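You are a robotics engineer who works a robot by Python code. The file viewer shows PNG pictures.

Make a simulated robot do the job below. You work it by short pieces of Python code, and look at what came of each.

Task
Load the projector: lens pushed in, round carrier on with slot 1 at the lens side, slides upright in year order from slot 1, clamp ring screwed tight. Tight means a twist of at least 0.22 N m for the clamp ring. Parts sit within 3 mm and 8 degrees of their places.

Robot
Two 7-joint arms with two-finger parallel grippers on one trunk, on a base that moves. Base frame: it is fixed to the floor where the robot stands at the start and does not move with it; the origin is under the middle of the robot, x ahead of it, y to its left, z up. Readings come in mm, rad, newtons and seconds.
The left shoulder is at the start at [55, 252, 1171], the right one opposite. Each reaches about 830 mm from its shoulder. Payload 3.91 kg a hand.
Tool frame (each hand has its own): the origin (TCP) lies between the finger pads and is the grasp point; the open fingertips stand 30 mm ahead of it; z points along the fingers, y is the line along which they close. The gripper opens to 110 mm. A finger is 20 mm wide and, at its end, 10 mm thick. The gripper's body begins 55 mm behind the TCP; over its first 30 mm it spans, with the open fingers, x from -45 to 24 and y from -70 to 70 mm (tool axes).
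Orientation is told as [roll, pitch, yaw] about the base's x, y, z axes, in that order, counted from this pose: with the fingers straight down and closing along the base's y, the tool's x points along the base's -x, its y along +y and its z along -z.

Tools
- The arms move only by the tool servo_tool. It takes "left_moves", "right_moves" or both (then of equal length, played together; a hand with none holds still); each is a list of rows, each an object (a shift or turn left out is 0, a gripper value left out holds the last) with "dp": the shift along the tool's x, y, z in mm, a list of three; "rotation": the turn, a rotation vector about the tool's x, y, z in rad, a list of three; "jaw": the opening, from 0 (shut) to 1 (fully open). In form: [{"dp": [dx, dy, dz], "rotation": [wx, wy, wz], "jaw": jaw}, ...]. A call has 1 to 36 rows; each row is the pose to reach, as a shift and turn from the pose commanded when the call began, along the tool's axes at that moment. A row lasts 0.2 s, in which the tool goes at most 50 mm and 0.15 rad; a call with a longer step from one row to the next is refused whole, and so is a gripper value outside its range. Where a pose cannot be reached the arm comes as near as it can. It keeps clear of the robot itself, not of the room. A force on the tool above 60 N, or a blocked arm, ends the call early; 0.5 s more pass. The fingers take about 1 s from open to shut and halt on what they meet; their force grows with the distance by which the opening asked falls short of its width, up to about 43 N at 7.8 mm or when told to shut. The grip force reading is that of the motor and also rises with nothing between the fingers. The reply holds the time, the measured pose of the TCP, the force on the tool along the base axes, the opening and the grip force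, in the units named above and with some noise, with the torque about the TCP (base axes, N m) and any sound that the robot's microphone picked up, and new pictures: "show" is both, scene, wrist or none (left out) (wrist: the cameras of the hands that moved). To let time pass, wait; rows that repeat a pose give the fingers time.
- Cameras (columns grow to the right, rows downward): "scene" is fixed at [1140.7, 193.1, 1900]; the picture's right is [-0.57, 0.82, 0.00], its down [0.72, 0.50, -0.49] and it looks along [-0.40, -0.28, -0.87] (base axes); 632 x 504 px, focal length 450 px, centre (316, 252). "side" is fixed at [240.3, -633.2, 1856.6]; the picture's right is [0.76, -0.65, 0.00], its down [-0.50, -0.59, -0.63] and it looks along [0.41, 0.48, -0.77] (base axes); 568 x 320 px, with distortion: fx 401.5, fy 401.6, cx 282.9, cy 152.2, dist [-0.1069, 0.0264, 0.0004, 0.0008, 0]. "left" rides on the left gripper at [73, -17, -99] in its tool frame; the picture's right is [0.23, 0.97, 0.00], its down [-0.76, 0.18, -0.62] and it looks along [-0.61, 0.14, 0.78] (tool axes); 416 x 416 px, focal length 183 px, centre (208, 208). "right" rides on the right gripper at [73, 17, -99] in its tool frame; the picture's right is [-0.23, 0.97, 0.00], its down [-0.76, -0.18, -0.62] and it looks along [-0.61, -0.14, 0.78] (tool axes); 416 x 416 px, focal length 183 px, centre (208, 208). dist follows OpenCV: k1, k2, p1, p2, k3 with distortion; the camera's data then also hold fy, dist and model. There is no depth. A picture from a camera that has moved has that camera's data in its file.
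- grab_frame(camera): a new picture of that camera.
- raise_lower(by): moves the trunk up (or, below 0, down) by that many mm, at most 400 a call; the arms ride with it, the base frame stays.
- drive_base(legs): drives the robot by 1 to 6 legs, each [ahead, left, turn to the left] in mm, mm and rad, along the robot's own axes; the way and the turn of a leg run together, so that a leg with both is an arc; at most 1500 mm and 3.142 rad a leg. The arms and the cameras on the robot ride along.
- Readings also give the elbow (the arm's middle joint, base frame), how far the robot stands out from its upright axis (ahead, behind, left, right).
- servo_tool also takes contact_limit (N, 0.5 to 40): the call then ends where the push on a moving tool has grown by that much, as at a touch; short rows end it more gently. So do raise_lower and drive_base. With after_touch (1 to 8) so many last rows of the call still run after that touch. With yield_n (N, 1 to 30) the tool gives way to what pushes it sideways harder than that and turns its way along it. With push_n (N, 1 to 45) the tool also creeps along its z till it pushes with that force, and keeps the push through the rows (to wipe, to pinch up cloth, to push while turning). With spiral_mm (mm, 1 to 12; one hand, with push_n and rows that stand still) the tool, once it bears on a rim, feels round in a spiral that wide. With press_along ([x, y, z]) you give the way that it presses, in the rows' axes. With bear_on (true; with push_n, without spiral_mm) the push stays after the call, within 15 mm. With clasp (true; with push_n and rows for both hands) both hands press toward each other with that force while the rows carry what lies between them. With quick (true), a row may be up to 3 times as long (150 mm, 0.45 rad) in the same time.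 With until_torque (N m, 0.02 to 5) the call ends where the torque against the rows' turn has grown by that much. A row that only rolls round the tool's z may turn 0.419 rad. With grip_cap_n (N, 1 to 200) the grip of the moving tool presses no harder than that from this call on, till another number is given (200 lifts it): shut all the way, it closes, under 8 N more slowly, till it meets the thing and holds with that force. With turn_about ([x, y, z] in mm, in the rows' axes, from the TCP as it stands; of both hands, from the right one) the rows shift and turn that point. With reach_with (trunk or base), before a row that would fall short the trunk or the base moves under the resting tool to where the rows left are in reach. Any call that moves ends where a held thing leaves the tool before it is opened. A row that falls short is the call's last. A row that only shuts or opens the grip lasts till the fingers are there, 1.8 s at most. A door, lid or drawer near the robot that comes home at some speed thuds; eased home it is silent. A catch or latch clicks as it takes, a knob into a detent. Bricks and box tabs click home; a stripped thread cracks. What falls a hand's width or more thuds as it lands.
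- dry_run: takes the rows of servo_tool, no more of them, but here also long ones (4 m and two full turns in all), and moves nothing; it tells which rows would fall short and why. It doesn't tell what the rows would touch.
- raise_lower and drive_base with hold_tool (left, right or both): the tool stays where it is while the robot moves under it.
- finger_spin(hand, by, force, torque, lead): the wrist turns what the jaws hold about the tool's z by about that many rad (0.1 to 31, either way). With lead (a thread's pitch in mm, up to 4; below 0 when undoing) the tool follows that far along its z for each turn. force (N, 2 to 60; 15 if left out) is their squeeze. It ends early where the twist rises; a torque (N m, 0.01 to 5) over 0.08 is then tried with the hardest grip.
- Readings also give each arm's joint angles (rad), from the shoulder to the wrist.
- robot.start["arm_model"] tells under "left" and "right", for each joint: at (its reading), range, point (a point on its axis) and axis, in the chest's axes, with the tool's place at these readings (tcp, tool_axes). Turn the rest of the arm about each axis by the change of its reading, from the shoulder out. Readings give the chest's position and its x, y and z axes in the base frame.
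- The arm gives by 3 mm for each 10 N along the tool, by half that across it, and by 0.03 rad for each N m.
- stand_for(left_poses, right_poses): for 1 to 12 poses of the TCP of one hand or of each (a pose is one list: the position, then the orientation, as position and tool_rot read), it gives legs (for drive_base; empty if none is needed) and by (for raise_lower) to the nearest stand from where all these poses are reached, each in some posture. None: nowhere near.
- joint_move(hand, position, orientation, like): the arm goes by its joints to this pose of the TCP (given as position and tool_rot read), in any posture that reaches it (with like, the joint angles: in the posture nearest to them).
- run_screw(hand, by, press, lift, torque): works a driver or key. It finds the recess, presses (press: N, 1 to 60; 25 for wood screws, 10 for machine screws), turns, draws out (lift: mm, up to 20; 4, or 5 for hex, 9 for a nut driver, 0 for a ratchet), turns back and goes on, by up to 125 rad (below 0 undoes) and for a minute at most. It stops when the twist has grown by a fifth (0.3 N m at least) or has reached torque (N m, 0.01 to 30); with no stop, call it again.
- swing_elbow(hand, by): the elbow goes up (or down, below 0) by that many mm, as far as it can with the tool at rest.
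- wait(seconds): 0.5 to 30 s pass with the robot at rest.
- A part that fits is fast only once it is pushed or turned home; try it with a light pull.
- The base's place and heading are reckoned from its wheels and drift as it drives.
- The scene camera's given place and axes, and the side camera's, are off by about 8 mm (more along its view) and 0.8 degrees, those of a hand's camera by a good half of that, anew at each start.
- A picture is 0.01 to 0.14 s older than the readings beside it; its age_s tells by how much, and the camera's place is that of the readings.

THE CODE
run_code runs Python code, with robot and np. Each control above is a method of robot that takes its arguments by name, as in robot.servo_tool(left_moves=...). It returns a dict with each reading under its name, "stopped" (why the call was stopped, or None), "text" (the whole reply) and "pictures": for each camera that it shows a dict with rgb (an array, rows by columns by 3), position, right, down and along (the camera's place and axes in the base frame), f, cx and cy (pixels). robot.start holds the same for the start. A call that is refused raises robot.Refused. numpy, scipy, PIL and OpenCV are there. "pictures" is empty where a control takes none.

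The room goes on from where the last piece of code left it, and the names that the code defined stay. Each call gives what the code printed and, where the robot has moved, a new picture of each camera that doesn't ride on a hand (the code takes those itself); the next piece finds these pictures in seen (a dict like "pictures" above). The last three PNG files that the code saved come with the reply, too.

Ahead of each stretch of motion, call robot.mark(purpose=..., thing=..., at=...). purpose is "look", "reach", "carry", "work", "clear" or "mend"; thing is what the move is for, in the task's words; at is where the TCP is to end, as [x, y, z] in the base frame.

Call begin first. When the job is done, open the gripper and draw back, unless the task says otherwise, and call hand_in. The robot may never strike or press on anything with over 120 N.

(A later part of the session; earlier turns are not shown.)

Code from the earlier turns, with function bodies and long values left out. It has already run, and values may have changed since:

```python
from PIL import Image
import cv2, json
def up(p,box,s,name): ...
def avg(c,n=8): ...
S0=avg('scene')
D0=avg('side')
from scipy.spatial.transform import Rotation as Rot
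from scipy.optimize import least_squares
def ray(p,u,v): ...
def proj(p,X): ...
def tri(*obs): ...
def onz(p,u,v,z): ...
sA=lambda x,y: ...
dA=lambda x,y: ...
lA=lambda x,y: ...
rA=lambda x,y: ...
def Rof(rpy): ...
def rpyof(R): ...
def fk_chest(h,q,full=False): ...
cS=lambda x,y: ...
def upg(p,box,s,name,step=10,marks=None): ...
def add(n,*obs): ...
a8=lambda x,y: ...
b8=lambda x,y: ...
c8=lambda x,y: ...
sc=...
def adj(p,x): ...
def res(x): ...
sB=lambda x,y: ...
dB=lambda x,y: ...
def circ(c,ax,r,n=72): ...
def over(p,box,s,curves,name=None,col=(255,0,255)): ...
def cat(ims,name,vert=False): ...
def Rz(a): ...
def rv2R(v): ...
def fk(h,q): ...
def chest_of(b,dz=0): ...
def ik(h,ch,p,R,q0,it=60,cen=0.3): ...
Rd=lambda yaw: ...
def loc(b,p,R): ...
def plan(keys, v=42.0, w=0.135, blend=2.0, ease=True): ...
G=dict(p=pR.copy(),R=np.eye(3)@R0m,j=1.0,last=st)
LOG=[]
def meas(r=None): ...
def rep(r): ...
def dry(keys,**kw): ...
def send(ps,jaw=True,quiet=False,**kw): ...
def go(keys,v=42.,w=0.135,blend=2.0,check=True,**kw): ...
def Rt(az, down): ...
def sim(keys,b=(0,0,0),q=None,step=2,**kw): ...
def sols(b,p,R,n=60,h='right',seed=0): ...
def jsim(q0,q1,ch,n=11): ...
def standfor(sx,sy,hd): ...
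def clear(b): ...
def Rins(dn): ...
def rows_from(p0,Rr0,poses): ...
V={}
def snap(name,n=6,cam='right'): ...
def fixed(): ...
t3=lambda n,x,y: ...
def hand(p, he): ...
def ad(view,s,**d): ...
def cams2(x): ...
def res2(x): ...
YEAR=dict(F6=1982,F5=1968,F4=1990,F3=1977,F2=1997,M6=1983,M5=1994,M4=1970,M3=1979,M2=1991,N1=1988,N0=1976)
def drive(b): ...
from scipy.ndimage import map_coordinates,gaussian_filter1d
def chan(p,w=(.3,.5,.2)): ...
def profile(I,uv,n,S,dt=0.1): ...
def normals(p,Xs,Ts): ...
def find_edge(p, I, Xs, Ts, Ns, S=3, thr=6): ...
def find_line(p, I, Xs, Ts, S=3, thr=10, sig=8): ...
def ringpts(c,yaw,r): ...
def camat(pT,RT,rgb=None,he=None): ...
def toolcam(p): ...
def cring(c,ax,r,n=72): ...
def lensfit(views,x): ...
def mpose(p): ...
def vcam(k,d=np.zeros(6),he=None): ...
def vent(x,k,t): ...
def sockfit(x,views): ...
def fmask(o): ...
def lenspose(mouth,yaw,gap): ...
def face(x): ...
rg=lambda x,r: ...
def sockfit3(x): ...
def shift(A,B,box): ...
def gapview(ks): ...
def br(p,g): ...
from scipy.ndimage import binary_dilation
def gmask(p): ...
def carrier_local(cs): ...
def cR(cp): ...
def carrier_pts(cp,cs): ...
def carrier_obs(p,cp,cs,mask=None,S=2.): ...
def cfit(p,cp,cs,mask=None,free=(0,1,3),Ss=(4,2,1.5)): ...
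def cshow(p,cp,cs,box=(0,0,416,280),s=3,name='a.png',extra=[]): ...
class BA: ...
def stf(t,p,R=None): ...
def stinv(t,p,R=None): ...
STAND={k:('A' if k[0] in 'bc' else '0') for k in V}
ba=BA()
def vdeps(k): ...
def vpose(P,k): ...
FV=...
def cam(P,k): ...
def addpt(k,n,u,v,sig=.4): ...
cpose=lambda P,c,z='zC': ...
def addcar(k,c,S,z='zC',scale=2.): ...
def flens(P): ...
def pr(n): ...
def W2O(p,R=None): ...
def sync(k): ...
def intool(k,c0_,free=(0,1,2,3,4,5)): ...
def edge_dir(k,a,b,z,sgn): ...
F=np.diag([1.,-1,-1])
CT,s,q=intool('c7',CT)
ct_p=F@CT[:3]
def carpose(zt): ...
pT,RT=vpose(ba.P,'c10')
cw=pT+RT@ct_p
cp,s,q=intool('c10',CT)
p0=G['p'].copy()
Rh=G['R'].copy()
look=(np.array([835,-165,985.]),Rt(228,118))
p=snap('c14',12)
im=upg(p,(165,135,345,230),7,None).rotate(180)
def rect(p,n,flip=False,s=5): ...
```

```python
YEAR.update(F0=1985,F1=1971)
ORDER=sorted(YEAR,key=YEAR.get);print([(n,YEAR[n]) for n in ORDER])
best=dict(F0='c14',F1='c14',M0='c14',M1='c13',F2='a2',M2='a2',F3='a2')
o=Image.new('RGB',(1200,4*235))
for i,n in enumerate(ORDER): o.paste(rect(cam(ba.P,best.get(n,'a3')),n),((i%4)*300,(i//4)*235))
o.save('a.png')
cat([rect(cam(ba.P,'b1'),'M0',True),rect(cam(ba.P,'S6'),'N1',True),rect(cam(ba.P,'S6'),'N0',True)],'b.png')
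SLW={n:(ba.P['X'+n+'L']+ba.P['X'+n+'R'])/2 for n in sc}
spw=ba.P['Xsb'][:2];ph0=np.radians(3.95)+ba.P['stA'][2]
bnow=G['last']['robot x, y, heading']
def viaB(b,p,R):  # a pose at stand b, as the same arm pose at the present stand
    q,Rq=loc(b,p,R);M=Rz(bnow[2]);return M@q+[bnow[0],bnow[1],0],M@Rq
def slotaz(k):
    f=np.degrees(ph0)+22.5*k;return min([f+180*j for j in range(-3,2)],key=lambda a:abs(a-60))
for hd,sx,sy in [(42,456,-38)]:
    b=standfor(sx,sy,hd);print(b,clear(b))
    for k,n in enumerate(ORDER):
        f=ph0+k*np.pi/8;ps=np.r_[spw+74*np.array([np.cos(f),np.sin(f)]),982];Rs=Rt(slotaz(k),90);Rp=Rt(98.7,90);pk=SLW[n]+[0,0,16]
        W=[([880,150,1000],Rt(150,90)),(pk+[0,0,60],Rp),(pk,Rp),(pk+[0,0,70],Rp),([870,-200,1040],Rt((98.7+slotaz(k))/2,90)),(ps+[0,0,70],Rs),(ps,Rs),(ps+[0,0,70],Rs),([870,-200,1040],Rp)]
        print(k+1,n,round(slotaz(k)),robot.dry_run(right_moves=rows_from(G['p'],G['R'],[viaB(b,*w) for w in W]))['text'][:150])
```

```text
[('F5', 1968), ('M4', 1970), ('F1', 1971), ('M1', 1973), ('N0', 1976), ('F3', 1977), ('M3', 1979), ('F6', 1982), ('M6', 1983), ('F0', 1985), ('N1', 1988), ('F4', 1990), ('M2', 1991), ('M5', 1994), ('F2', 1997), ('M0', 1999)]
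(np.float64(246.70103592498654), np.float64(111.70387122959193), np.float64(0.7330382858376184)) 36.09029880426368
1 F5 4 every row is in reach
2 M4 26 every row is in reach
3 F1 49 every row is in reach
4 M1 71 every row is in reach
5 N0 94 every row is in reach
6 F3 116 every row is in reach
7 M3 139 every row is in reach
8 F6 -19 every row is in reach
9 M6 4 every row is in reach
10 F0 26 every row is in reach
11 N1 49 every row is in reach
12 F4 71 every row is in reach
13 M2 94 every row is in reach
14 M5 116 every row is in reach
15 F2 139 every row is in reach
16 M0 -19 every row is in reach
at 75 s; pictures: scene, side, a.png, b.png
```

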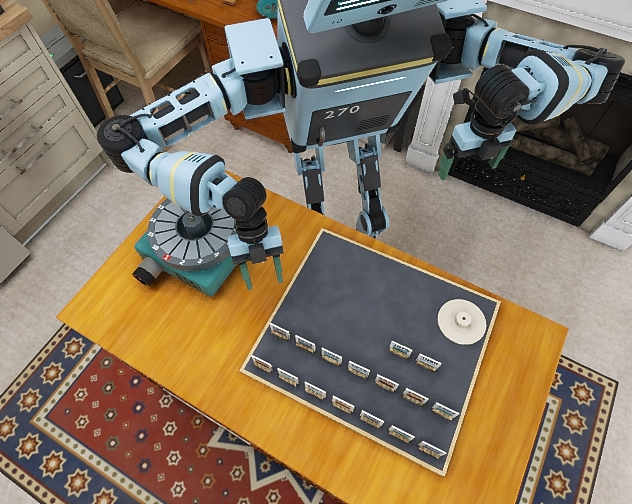

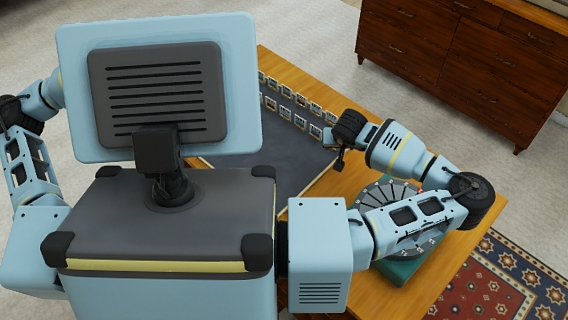

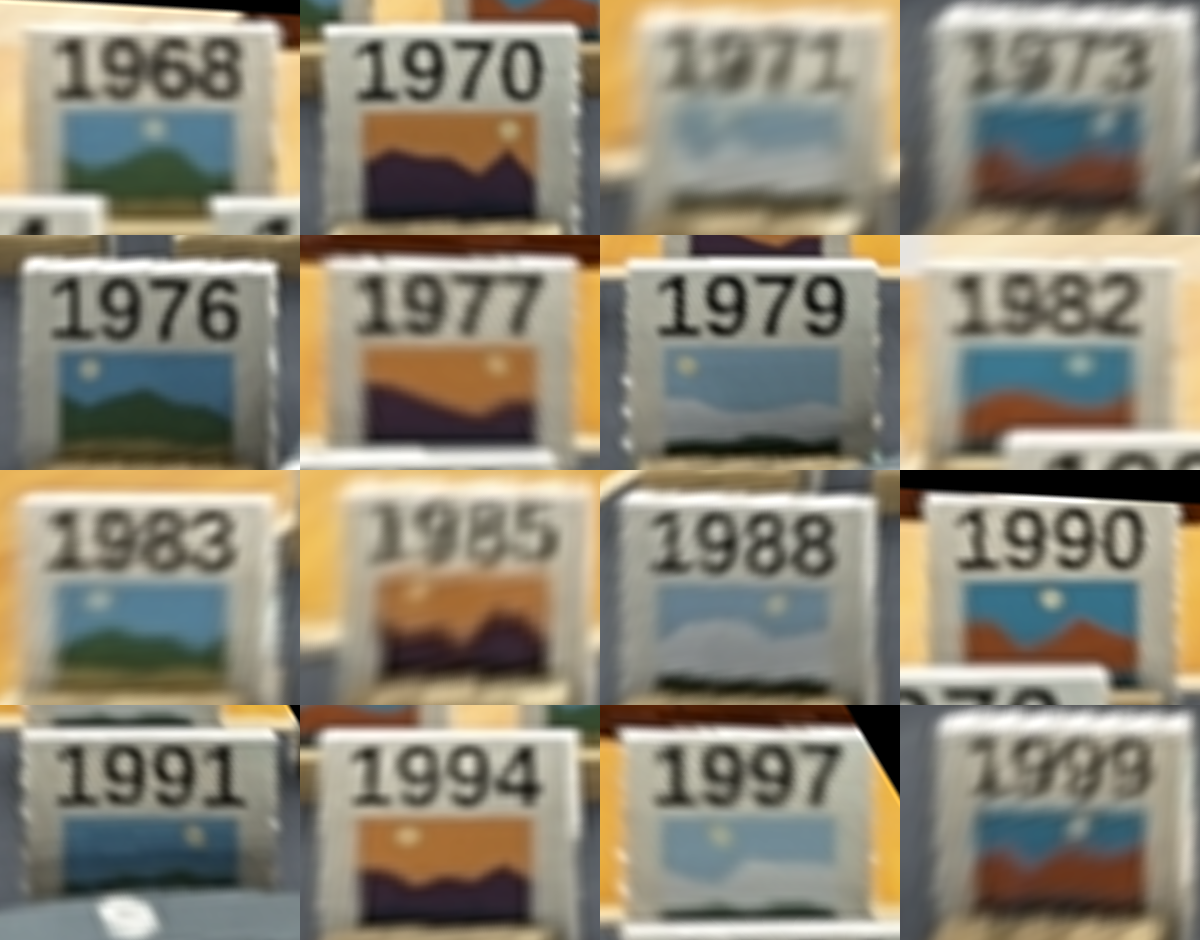

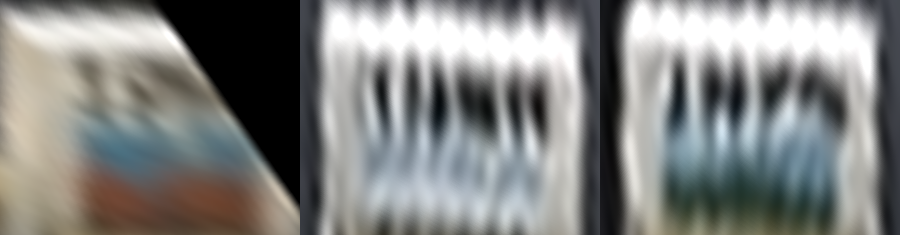

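```python
bB=standfor(452,-38,42);print(bB,clear(bB))
pb=W2O([bB[0],bB[1],0]);bBo=(pb[0],pb[1],bB[2]-ba.P['stA'][2])
robot.mark(purpose='reach',thing='slide 1968',at=[float(v) for v in W2O(SLW['F5']+[0,0,16])])
r=drive(bBo);p=snap('d0');STAND['d0']='B';ba.par('stB',ba.P['stA'].copy(),[12,12,.02]);CUR='B';vdeps('d0')
def slq(n): 
    a,b=ba.P['X'+n+'L'],ba.P['X'+n+'R'];return np.array([a-[0,0,38],a,b,b-[0,0,38]])
over(cam(ba.P,'d0'),(0,0,416,280),3,[slq(n) for n in sc],'a.png')
```

```text
(np.float64(242.70103592498654), np.float64(111.70387122959193), np.float64(0.7330382858376184)) 40.07507759663066
t 78.0 stop None p [808.6, 173.2, 986.6] rot [-0.002, -0.488, 0.71] F [-0.3, 0.0, -0.2] M [0.04, -0.02, -0.02] w 60.3 g 0.1
   q [1.775, 1.316, -1.429, 2.22, -2.037, 1.279, -2.157] elb [730.8, -194.7, 1161.4] chest [254.9, 141.6, 1183.6]
[271.68 309.43] -0.1307520113510241 [229.2, 112.4, 0.736] [492.0, 280.0, 500.0, 635.0]
at 78 s; pictures: scene, side, a.png
```

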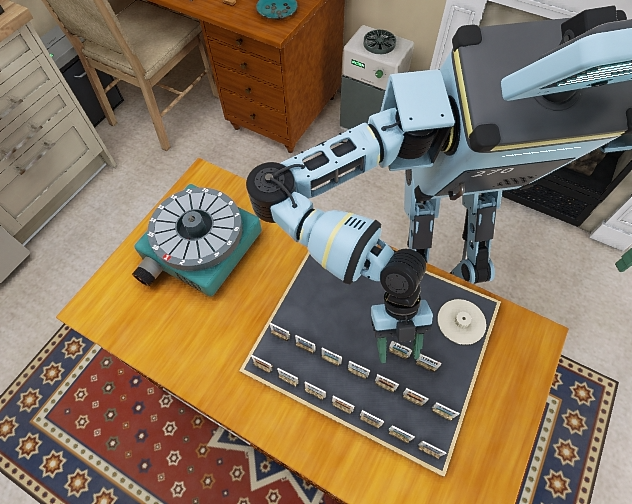

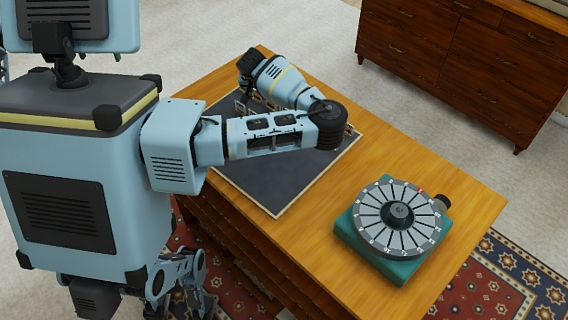

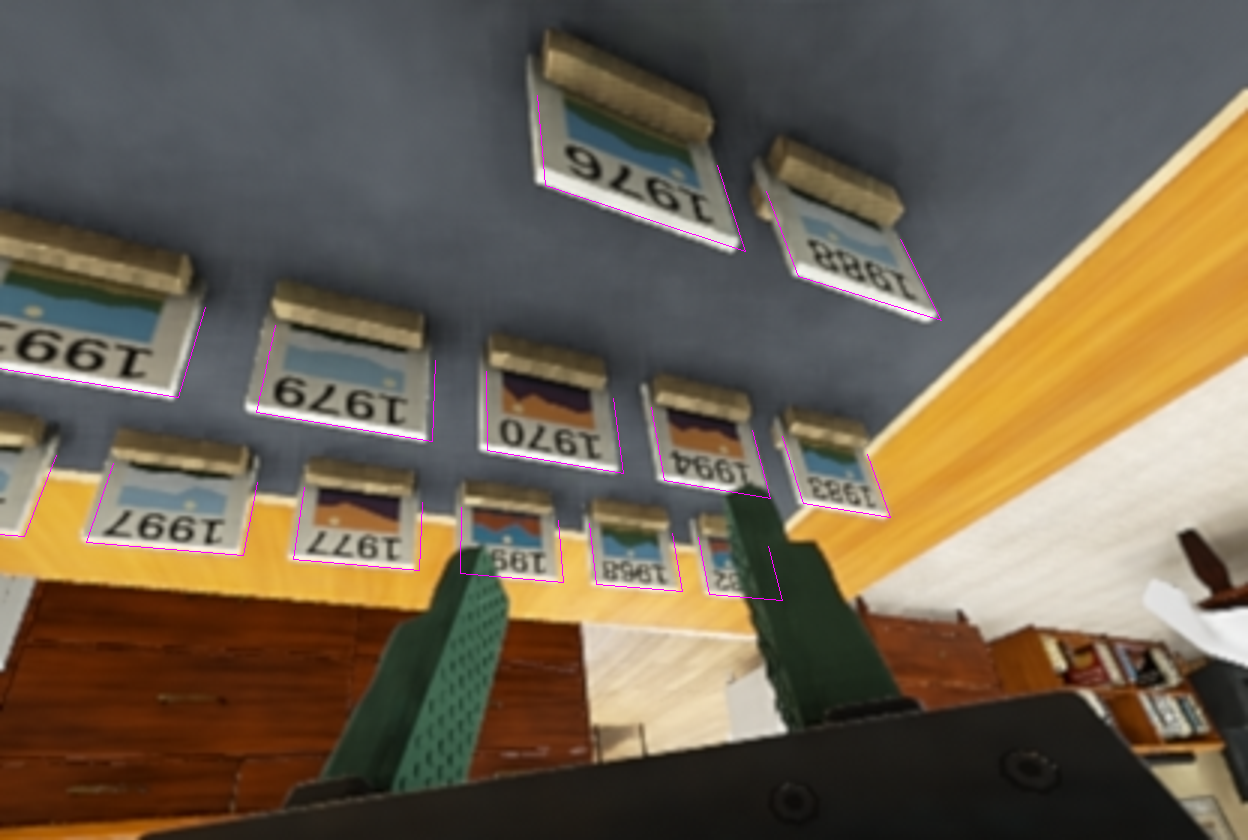

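```python
for n,(x,y) in dict(N0R=(536,183),N0L=(740,248),N1R=(792,277),N1L=(938,317),M2L=(176,396),M3R=(248,411),M3L=(431,438),M4R=(480,450),M4L=(620,470),M5R=(659,480),M6R=(799,503),M6L=(888,514),F2R=(84,541),F2L=(244,553),F3R=(290,558),F3L=(418,568),F4L=(560,579),F5R=(591,583),F5L=(680,589),F1L=(25,535)).items(): addpt('d0',n,x/3,y/3,.6)
for n,(x,y) in dict(F0R=(1163,192),F0L=(971,174),F1R=(914,160),F1L=(757,142),M0R=(995,397),M0L=(770,350),M2L=(336,254),M3L=(180,217),M3R=(305,240)).items(): addpt('c14',n,345-x/7,230-y/7,.5)
addpt('c13','tray fr',486/3,549/3)
ba.par('C3',np.r_[spw,ph0]);ba.par('zP',[942.]);FV['S8']=dict(S0,rgb=avg('scene',6)['rgb']);FV['D8']=dict(D0,rgb=avg('side',6)['rgb'])
for S in (3,1.5,1.2):
    for k in('c11','c12','S8','D8'): addcar(k,'C3',S,'zP')
    ba.solve(2)
for n in ['HE','stA','stB','C3','zP','Xsb','ztop','CS']: pr(n)
print(np.degrees([ba.P['stA'][2],ba.P['stB'][2],ba.P['C3'][2]]));HE=ba.P['HE'];CS=ba.P['CS']
SLW={n:(ba.P['X'+n+'L']+ba.P['X'+n+'R'])/2 for n in sc}
print(np.mean([np.degrees(np.arctan2(*(ba.P['X'+n+'L']-ba.P['X'+n+'R'])[1::-1])) for n in sc]))
HIST=[]
def send(ps,jaw=True,quiet=False,**kw):
    r=robot.servo_tool(right_moves=rows_from(G['p'],G['R'],[p if jaw else p[:2] for p in ps]),**kw);G['last']=r;LOG.append({k:v for k,v in r.items() if k!='pictures'})
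    if jaw and len(ps[-1])>2: G['j']=ps[-1][2]
    if r['stopped']: G['p'],G['R']=meas(r)[0],ps[-1][1];G['seg']=G.get('seg',0)+1
    else: G['p'],G['R']=np.array(ps[-1][0],float),ps[-1][1]
    pm,Rm=meas(r);HIST.append((G.get('seg',0),G['p'].copy(),G['R'].copy(),pm,Rm,r['right_wrist_force']))
    if not quiet: rep(r);print('    err',(pm-G['p']).round(1),(Rot.from_matrix(Rm@G['R'].T).as_rotvec()*1e3).round(0))
    return r
pk,Rp=W2O(SLW['F5'],Rt(98.6,90));print(pk)
go([(pk+[-25,-20,75],Rt(130,96),.2),(pk+[0,0,42],Rp,.16)]);p=snap('d1');STAND['d1']='B';vdeps('d1')
over(cam(ba.P,'d1'),(100,40,320,240),5,[slq(n) for n in sc],'a.png')
```

```text
HE [ 2.99 -1.25  3.68  2.54  2.29  6.95] +- [0.21 0.43 0.55 0.77 0.7  0.92]
stA [ 6.31 -3.27  0.  ] +- [0.69 0.59 0.  ]
stB [ 6.05 -2.   -0.  ] +- [1.16 0.91 0.  ]
C3 [ 809.46 -415.82    0.07] +- [0.93 0.66 0.  ]
zP [941.85] +- [0.73]
Xsb [ 810.07 -416.58  913.85] +- [0.99 0.7  0.93]
ztop [901.02] +- [0.6]
CS [  2.18  99.74 117.83  48.45  44.57  24.04   8.18  25.27] +- [0.01 0.14 0.18 0.08 0.08 0.06 0.05 0.08]
[ 0.07 -0.11  4.03]
98.53561816398809
[929.81 263.82 900.98]
t 82.2 stop None p [927.9, 263.5, 945.2] rot [0.001, 0.002, -1.413] F [0.6, 0.5, -0.3] M [0.01, 0.03, 0.01] w 18.1 g 0.0
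   q [1.738, 0.698, -1.272, 1.108, -1.794, 1.625, -0.618] elb [763.7, 0.2, 1127.1] chest [254.2, 138.2, 1184.6]
    {"right joints allow a turn about the tool's z of": [3.665, -2.269]}
    err [-1.9 -0.3  2.2] [ 2. -1.  6.]
at 82 s; pictures: scene, side, a.png
```

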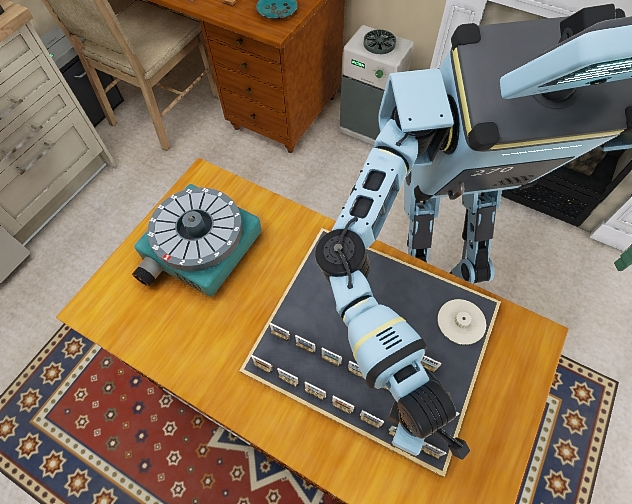

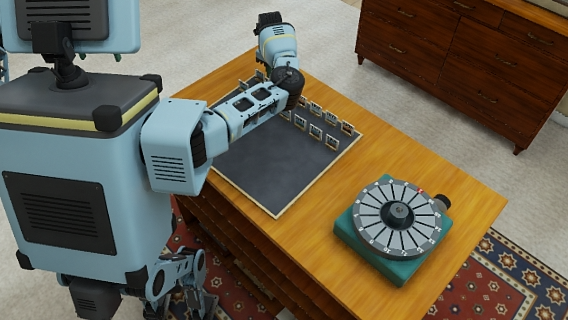

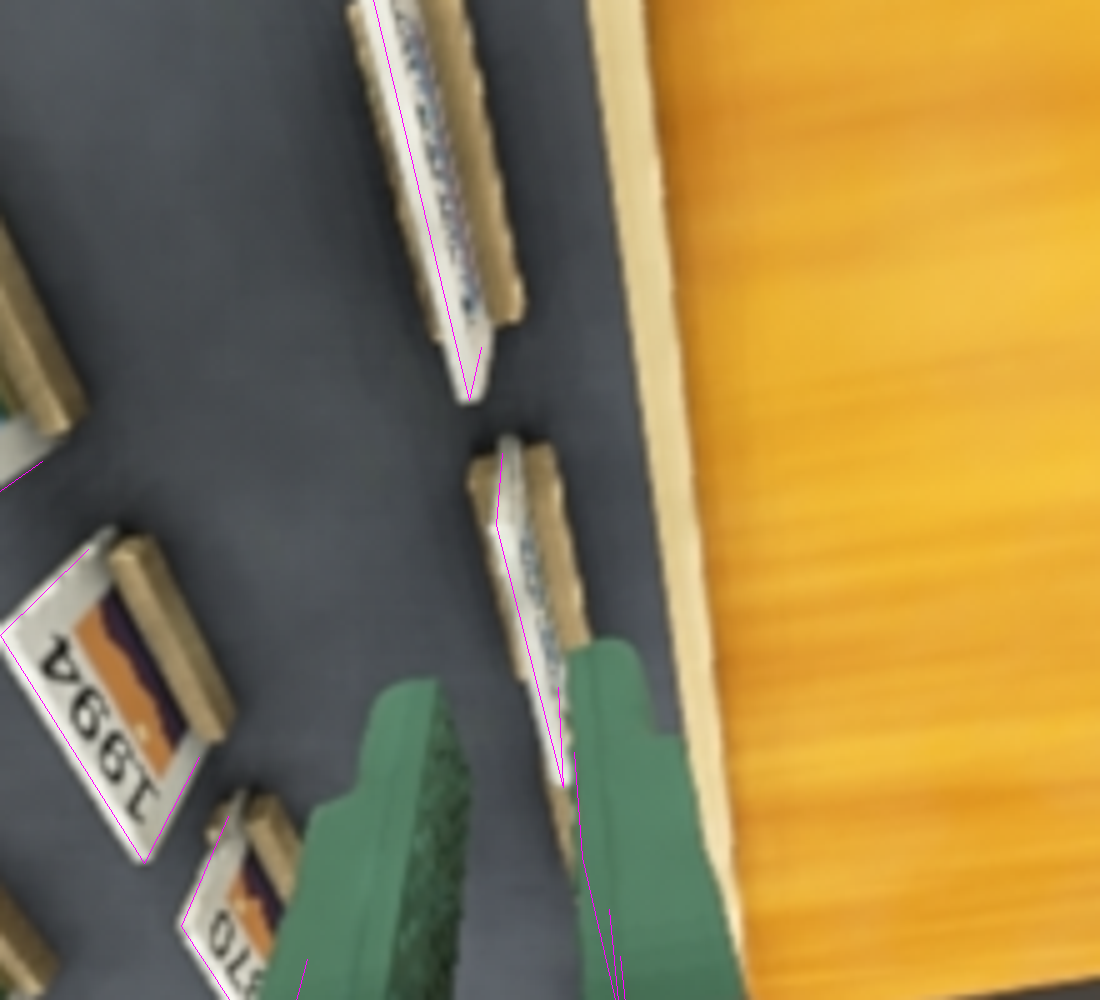

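```python
TH=3.2
def slide_local(t=None,free=False):
    t=TH if t is None else t;E=[]
    for x in np.linspace(-22,22,12): E.append(([x,t/2,0],[1,0,0],[0,-1,0],1))
    for z in np.linspace(-3,-47 if free else -34,12): E.append(([25,t/2,z],[0,0,1],[0,-1,0],2))
    for y in (-.5,0,.5):
        E.append(([25,y,0],[0,1,0],[-1,0,0],3));E.append(([25,y,-50],[0,1,0],[0,0,1],4));E.append(([-25,y,0],[0,1,0],[1,0,0],5))
    if free:
        for x in np.linspace(22,-15,12): E.append(([x,-t/2,-50],[1,0,0],[0,0,1],6))
    return [np.array([e[i] for e in E],float) for i in range(4)]
def sR(x): return Rz(x[3])@rv2R(np.array([x[4],x[5],0]))
def sfit(p,x0,sig,free=False,Ss=(3.5,2,1.5),kinds=(1,2,3,4,5,6),ch=(.1,.3,.6)):
    Xl,T,N,K=slide_local(free=free);x=np.array(x0,float);x0=x.copy();m=gmask(p);I=chan(p,ch)
    for S in Ss:
        M=sR(x);o,n,ok=find_edge(p,I,Xl@M.T+x[:3],T@M.T,N@M.T,S=S,thr=8)
        iu=np.clip(o.astype(int),0,415);ok&=~m[iu[:,1],iu[:,0]]|(K==5)&(np.abs(iu[:,0]-215)<8)&~binary_erosion(m,iterations=3)[iu[:,1],iu[:,0]];ok&=np.isin(K,kinds)
        f=lambda x:np.r_[(np.sum((proj(p,Xl@sR(x).T+x[:3])-o)*n,1)/.4)[ok],(x-x0)/sig]
        s=least_squares(f,x,loss='soft_l1',x_scale=np.array(sig));x=s.x
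    r=s.fun[:ok.sum()]*.4
    return x,{int(k):(int((K[ok]==k).sum()),round(float(r[K[ok]==k].mean()),2)) for k in np.unique(K[ok])},o[ok]
from scipy.ndimage import binary_erosion
def sbox(x):
    c=np.array([[25,1,0],[-25,1,0],[-25,-1,0],[25,-1,0],[25,1,0],[25,1,-50],[25,-1,-50],[25,-1,0],[25,-1,-50],[-25,-1,-50]])*[1,TH/2,1]
    return c@sR(x).T+x[:3]
def hcam(k): return camat(*mpose(V[k]),V[k]['rgb'])
def slidefit(k,n):
    p=hcam(k);c,R=W2O(SLW[n],Rz(np.radians(98.6)))
    x,info,o=sfit(p,np.r_[c,np.arctan2(R[1,0],R[0,0]),0,0],[3,3,.3,.02,.02,.002]);return x,info,o,p,c
x,info,o,p,c=slidefit('d1','F5');print(x[:3],x[:3]-c,np.degrees(x[3:]),info)
im=over(p,(180,115,235,210),11,[sbox(x)]);cat([im,upg(p,(180,115,235,210),11,None,marks=o)],'a.png')
```

```text
[929.99 263.82 900.8 ] [ 0.18  0.01 -0.18] [97.33 -0.93  0.04] {1: (12, 0.22), 2: (12, -0.06), 3: (3, 0.16), 4: (3, -0.41), 5: (3, -0.27)}
at 82 s; pictures: a.png
```

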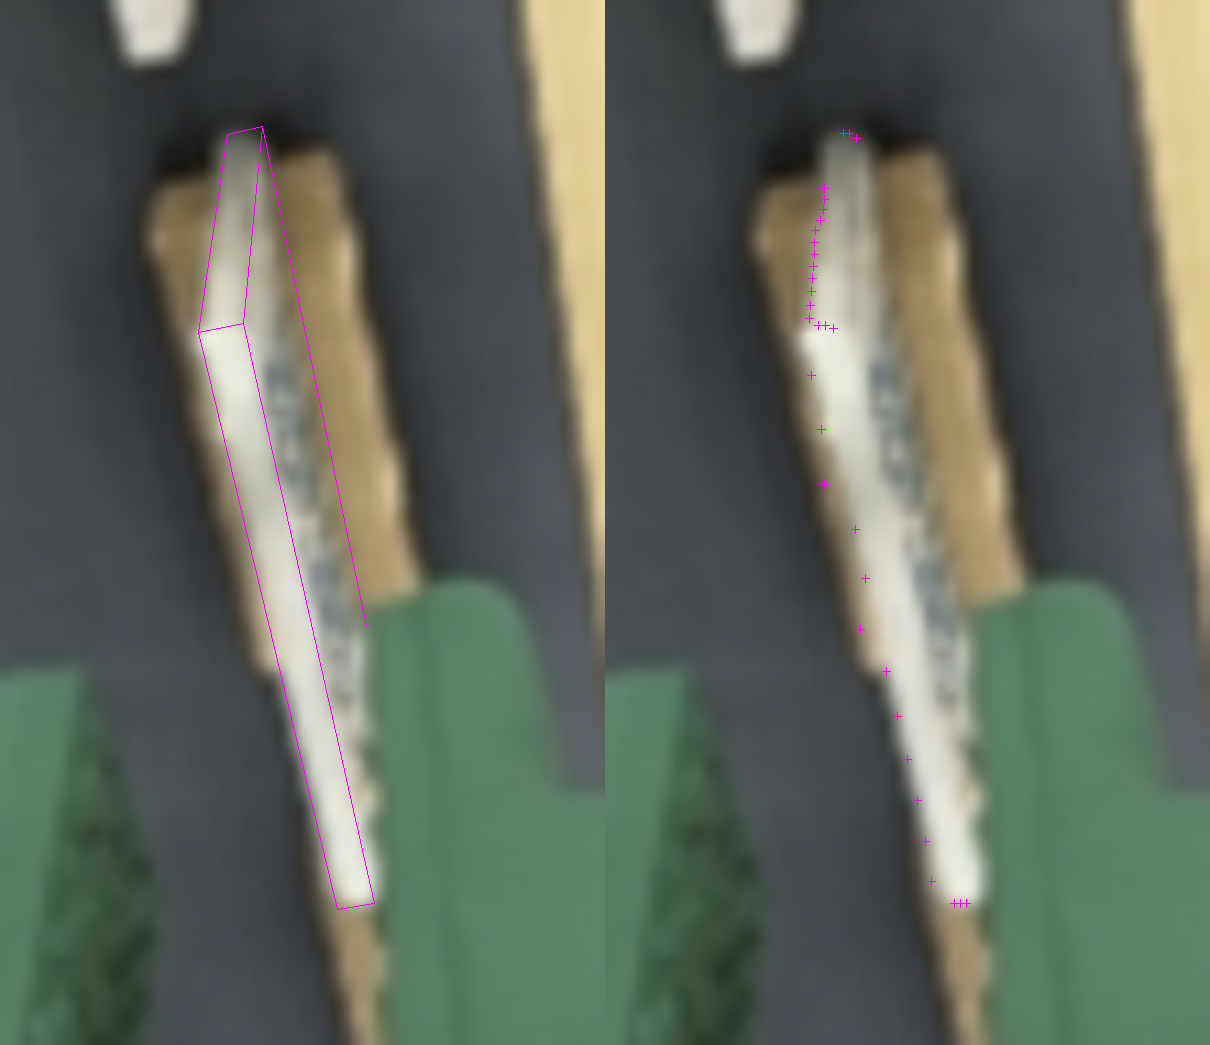

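```python
def corrected(k,pt,Rt_):
    pm,Rm=mpose(V[k]);return G['p']+(pt-pm),Rt_@Rm.T@G['R']
GD=16.
pg,Rg=corrected('d1',np.r_[x[:2],900.9+GD],Rt(98.3,90))
r=send([(pg+[0,0,17],Rg,.14),(pg+[0,0,6],Rg,.12),(pg,Rg,.1),(pg,Rg,0.004),(pg,Rg,0.004),(pg,Rg,0.004)]);snap('d2')
cat([upg(V['d2'],(175,110,240,215),9,None)],'a.png')
```

```text
t 84.1 stop None p [928.8, 263.6, 919.2] rot [0.005, 0.002, -1.429] F [3.1, 0.2, 0.5] M [0.01, -0.12, -0.03] w 1.7 g 43.0
   q [1.698, 0.689, -1.281, 1.086, -1.812, 1.574, -0.613] elb [761.9, 3.9, 1114.4] chest [254.4, 138.3, 1184.6]
    {'left_mean force': [0.03, 0.01, -0.26], 'right_mean force': [2.69, 0.39, 0.08], "right joints allow a turn about the tool's z of": [3.665, -2.269]}
    err [-3.3 -0.3  4.8] [ 5. -5.  3.]
at 84 s; pictures: scene, side, a.png
```

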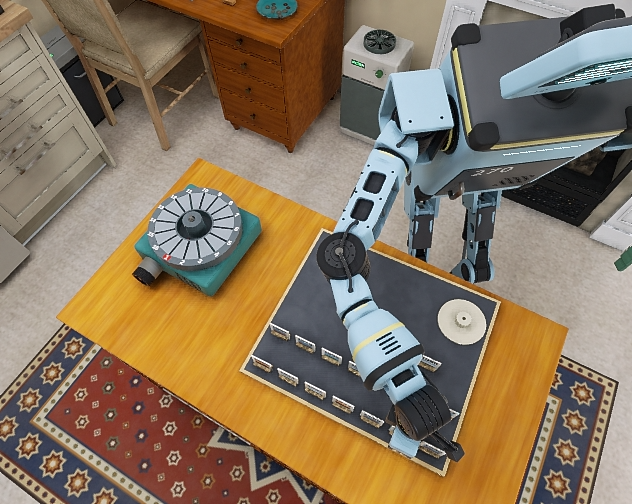

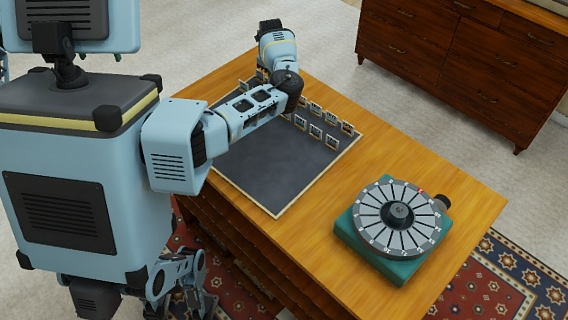

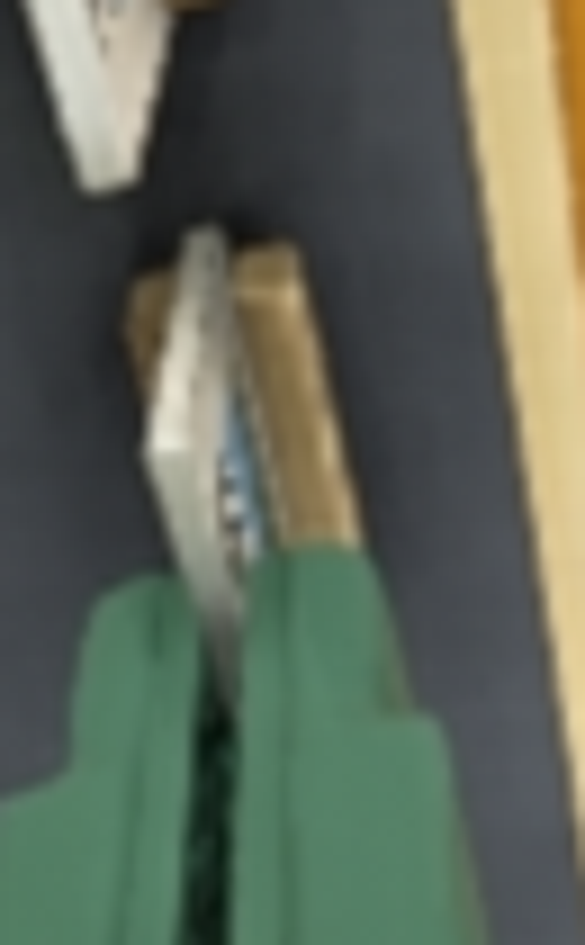

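```python
robot.mark(purpose='carry',thing='slide 1968',at=[877,-409,985])
go([(pg+[0,0,30],Rg),(pg+[-12,-25,85],Rg)],v=30,blend=1.5);snap('d3',12)
def fcam(k): return camat(np.zeros(3),F,V[k]['rgb'])
for k in('d2','d3'):
    xh,info,o=sfit(fcam(k),[0,.5,-18.3,0,0,0],[2,2,1,.01,.02,.01],free=(k=='d3'),kinds=(2,3,4,6) if k=='d3' else (2,3,4));print(k,xh[:3],np.degrees(xh[3:]),info)
p=fcam('d3');cat([over(p,(180,125,230,195),13,[sbox(xh)]),upg(p,(180,125,230,195),13,None,marks=o)],'a.png')
```

```text
t 85.6 stop None p [917.3, 238.2, 1003.3] rot [0.001, 0.002, -1.425] F [0.0, -0.5, -0.3] M [-0.01, 0.0, -0.01] w 1.7 g 43.3
   q [1.803, 0.792, -1.236, 1.255, -1.749, 1.742, -0.552] elb [765.5, -29.3, 1146.4] chest [254.2, 138.3, 1184.6]
    {"right joints allow a turn about the tool's z of": [3.491, -2.443]}
    err [-2.8 -0.7  3.9] [ 4. -2.  7.]
d2 [  0.3    0.52 -18.32] [-0.   -0.88  0.08] {2: (12, -0.0), 4: (3, 0.0)}
d3 [  0.41   0.33 -18.3 ] [ 0.25 -0.23 -0.03] {2: (12, 0.02), 4: (3, -0.03), 6: (9, 0.03)}
at 86 s; pictures: scene, side, a.png
```

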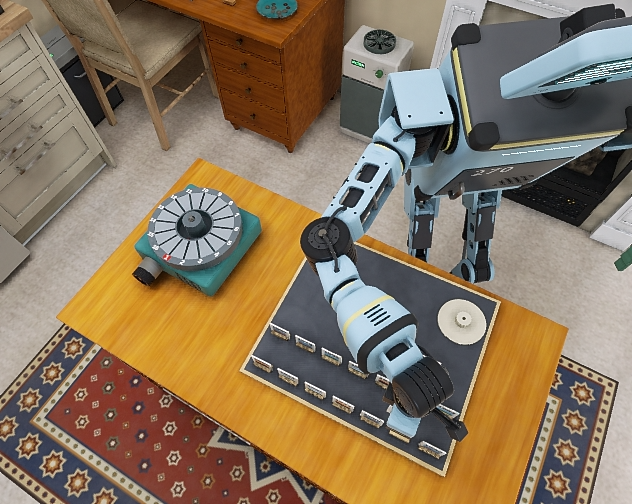

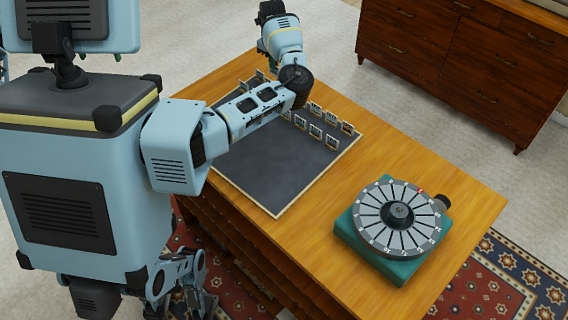

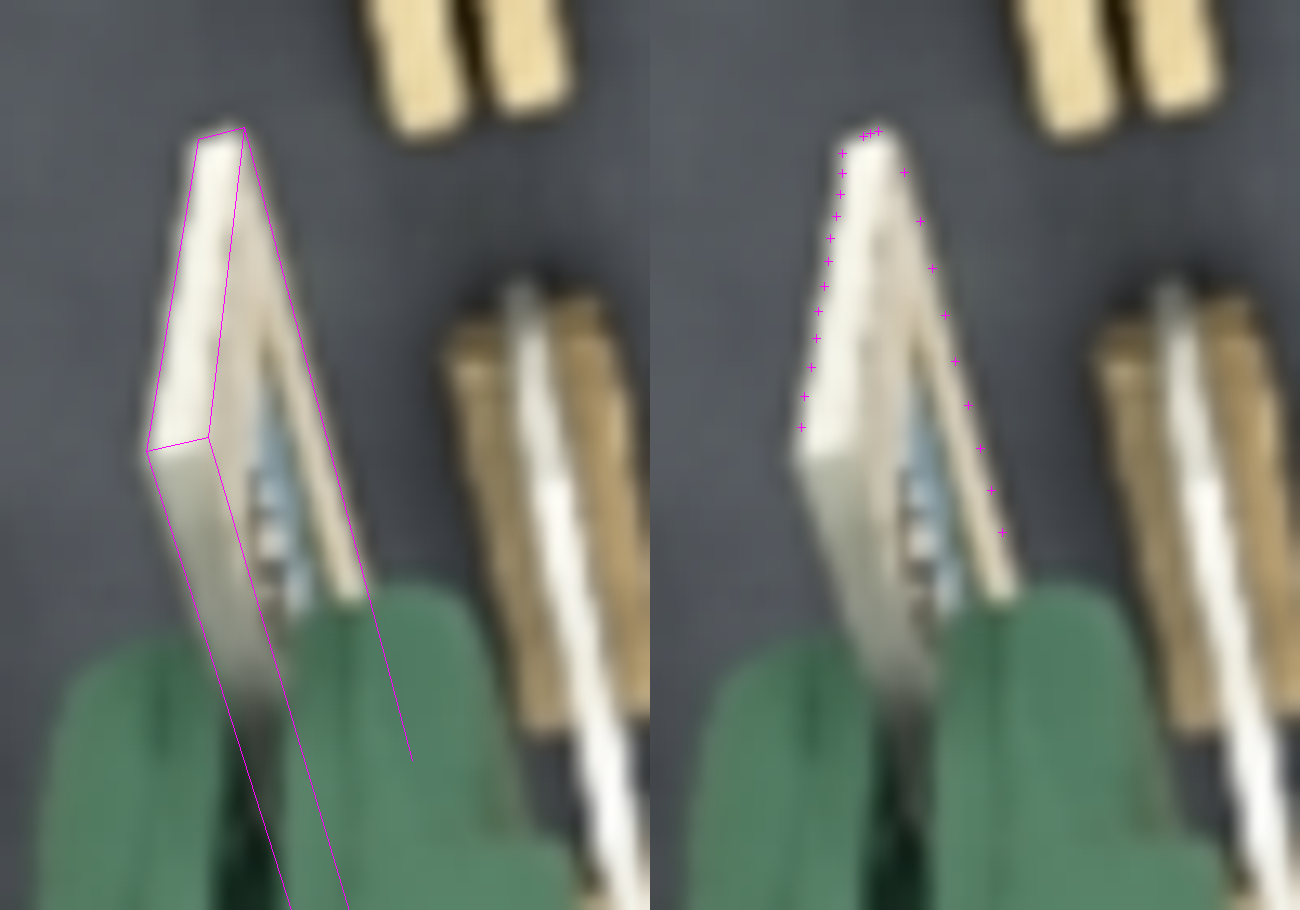

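```python
RS=74.3
def slotpose(k,cpo,xh,gap):
    # tool pose that puts the held slide's lower edge 'gap' above slot k; cpo = carrier pose (odometry frame)
    f=cpo[3]+k*np.pi/8;az=np.radians(slotaz(k));az=f+np.round((az-f)/np.pi)*np.pi
    Rs=Rz(az);RT=Rs@sR(xh).T@F
    bot=cpo[:3]+[RS*np.cos(f),RS*np.sin(f),gap]
    return bot-RT@F@(xh[:3]+sR(xh)@[0,0,-50]),RT
def car_o():
    c=W2O(np.r_[ba.P['C3'][:2],ba.P['zP'][0]]);return np.r_[c,ba.P['C3'][2]-ba.P['stB'][2],0,0]
CPO=car_o();print(CPO)
xh=np.array([.4,.33,-18.0,np.radians(.1),np.radians(-.2),0])
ph,Rs=slotpose(0,CPO,xh,7);eo=np.array([-2.5,-.5,3.5])
go([([895,-200,1062],Rt(45,90)),(ph-eo+[0,25,48],Rs),(ph-eo+[0,0,32],Rs),(ph-eo,Rs)]);p=snap('d4',10)
print(ph,mpose(p)[0])
up(p,(0,0,416,280),3,'a.png')
```

```text
[ 804.01 -413.82  941.85    0.07    0.      0.  ]
t 90.2 stop None p [882.3, -408.4, 1014.3] rot [-0.005, 0.002, -3.065] F [-0.8, -0.7, 0.5] M [-0.02, -0.03, -0.03] w 1.7 g 43.3
   q [1.754, 1.957, -1.405, 1.07, -1.477, 1.576, -0.222] elb [580.4, -337.2, 1199.8] chest [255.7, 140.2, 1181.2]
    {"right joints allow a turn about the tool's z of": [3.142, -2.793]}
    err [ 2.1 -0.   1. ] [ 2. -2.  6.]
[ 877.74 -408.88 1016.85] [ 881.83 -408.47 1014.5 ]
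at 90 s; pictures: scene, side, a.png
```

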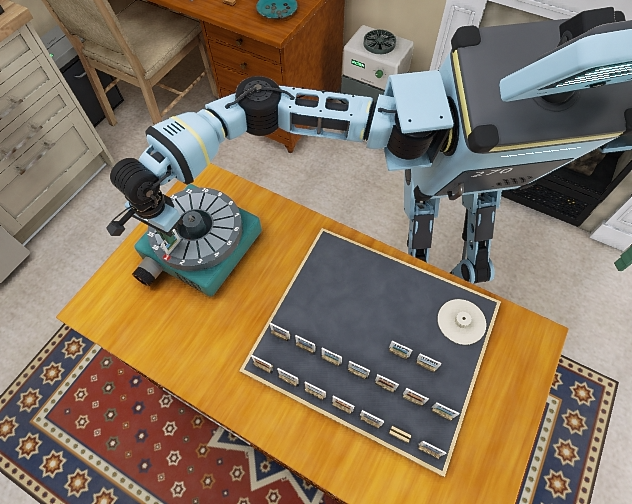

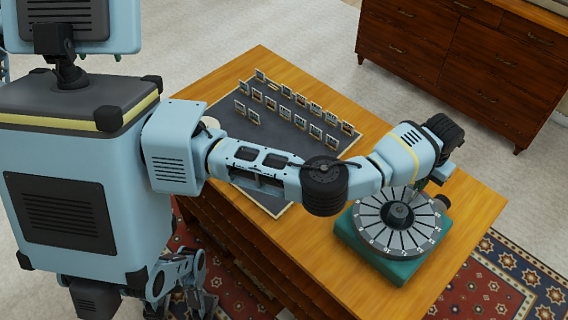

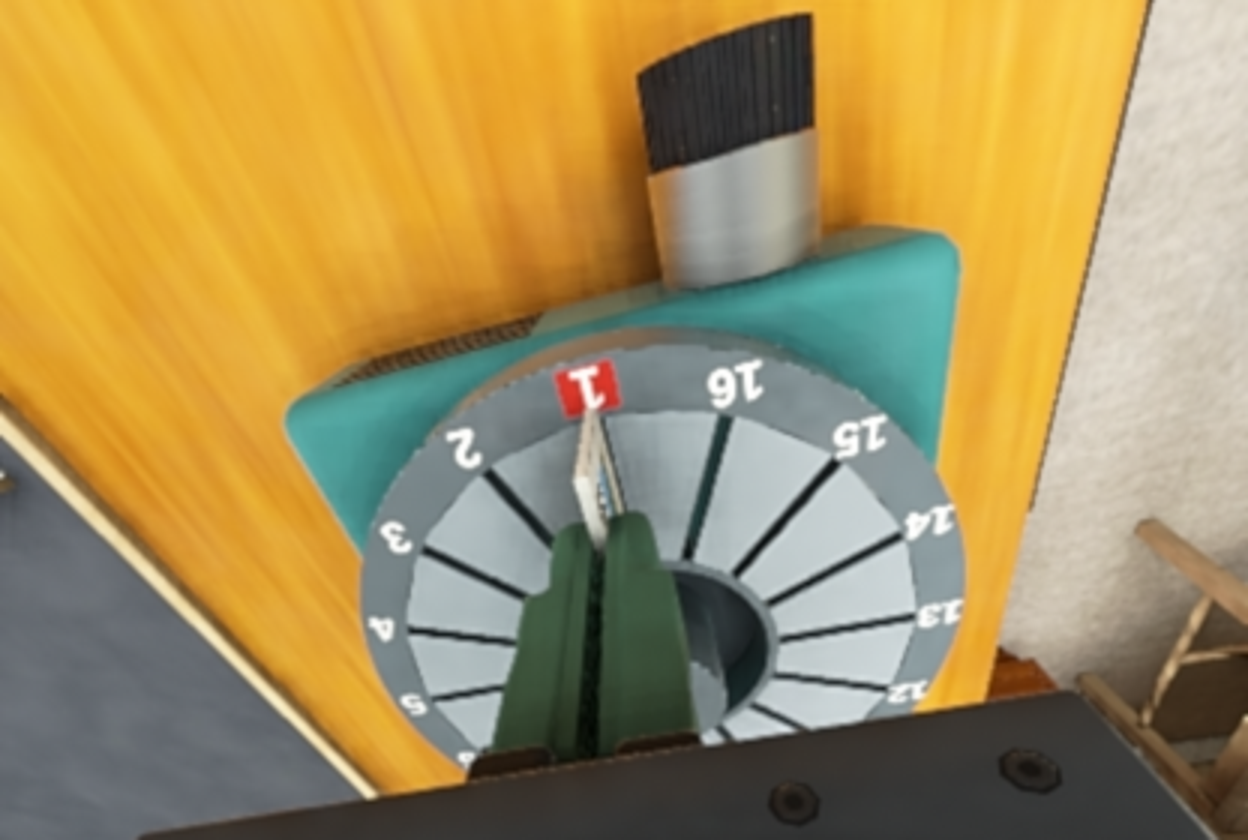

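```python
def polymask(p,boxes,dil=2):
    m=np.zeros((416,416),np.uint8)
    for B in boxes:
        if ((B-p['position'])@p['along']).min()<10: continue
        uv=np.clip(proj(p,B),-2000,2000)-.5;cv2.fillConvexPoly(m,cv2.convexHull(np.round(uv*8).astype(np.int32)),1,shift=3)
    return binary_dilation(m>0,iterations=dil)
CB=np.array([[a,b,c] for a in(-25,25) for b in(-1,1) for c in(0,-50)])*[1,TH/2,1]
STOP=23.5
def inslot(cp,k): return (CB@Rz(k*np.pi/8).T+Rz(k*np.pi/8)@[RS,0,STOP])*[1,1,1]@cR(cp).T+cp[:3]
def slotfit(k,filled,xh,cp0,zsig=1.,held=True):
    pm,Rm=mpose(V[k]);p=camat(pm,Rm,V[k]['rgb']);cp=cp0.copy();g=gmask(p)
    hb=[(CB@sR(xh).T+xh[:3])@F.T@Rm.T+pm] if held else []
    sig=np.array([5,5,zsig,.03,.003,.003])
    for S in (4,2,1.3,1.3):
        bx=[]
        for j in filled:
            B=inslot(cp,j);B[:,2]=np.maximum(B[:,2],cp[2]);bx.append(B)
        m=g|polymask(p,hb+bx,2 if S<3 else 4)
        o,n,ok,wt=carrier_obs(p,cp,CS,m,S)
        f=lambda x:np.r_[(np.sum((proj(p,carrier_pts(x,CS))-o)*n,1)/wt/1.5)[ok],(x-cp0)/sig]
        s=least_squares(f,cp,loss='soft_l1',x_scale=sig);cp=s.x
    sd=np.sqrt(np.diag(np.linalg.inv(s.jac.T@s.jac)))
    return cp,p,dict(n=int(ok.sum()),rms=round(float(np.median(np.abs(s.fun[:-6]))*1.48*1.5),2),sd=sd[:3].round(2))
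def offs(k,slot,cp,xh):
    pm,Rm=mpose(V[k]);M=Rm@F@sR(xh);b=pm+Rm@F@(xh[:3]+sR(xh)@[0,0,-50]);A=cR(cp)@Rz(slot*np.pi/8)
    d=A.T@(b-cp[:3])-[RS,0,0];Ml=A.T@M;sg=np.sign(Ml[0,0])
    return d,np.degrees([np.arctan2(sg*Ml[1,0],sg*Ml[0,0]),Ml[0,2],Ml[1,2]])
cp,p,info=slotfit('d4',[],xh,CPO);print(cp[:3]-CPO[:3],np.degrees(cp[3:]),info,offs('d4',0,cp,xh))
cshow(p,cp,CS,(110,100,330,260),5)
def topview(p,cp,k,s=8):
    rr_,tt=np.meshgrid(np.arange(40,110,1/s),np.arange(-7,7,1/s));A=cR(cp)@Rz(k*np.pi/8);Xs=np.c_[rr_.ravel(),tt.ravel(),0*tt.ravel()]@A.T+cp[:3]
    uv=proj(p,Xs).reshape(*rr_.shape,2).astype(np.float32)-.5;return cv2.remap(p['rgb'],uv[...,0],uv[...,1],cv2.INTER_CUBIC)
cp7,s,q7=intool('c7',CT);ims=[]
for k in (5,6,7,10,11,12):
    t=topview(q7,cp7,k,16);ims.append(Image.fromarray(t));prof=t[int(6.2*16):int(7.8*16)].mean((0,2));g=gaussian_filter1d(prof,4,order=1)
    side=t[:int(3*16)].mean((0,2));gs=gaussian_filter1d(side,4,order=1)
    w=t[:,int(25*16):int(45*16)].mean((1,2));gw=gaussian_filter1d(w,3,order=1)
    print(k+1,'slot',40+g[:250].argmin()/16,40+(900+g[900:1000].argmax())/16,'light',40+(100+gs[100:250].argmax())/16,40+(900+gs[900:1000].argmin())/16,'width',(gw.argmax()-gw.argmin())/16)
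cat(ims[:4],'b.png',True)
```

```text
[-2.01  0.47  0.25] [4.06 0.01 0.01] {'n': 196, 'rms': 0.88, 'sd': array([0.15, 0.09, 0.18])} (array([ 6.21, -0.32,  4.43]), array([ 0.36, -0.13, -0.06]))
6 slot 48.625 100.375 light 48.375 100.0625 width 4.4375
7 slot 48.9375 100.1875 light 48.1875 100.0 width 4.4375
8 slot 49.125 100.1875 light 48.125 99.9375 width 4.4375
11 slot 49.125 100.1875 light 48.0625 100.0 width 4.6875
12 slot 48.8125 100.375 light 48.1875 100.0 width 4.5
13 slot 49.1875 100.25 light 48.0625 100.0 width 4.5
at 90 s; pictures: a.png, b.png
```

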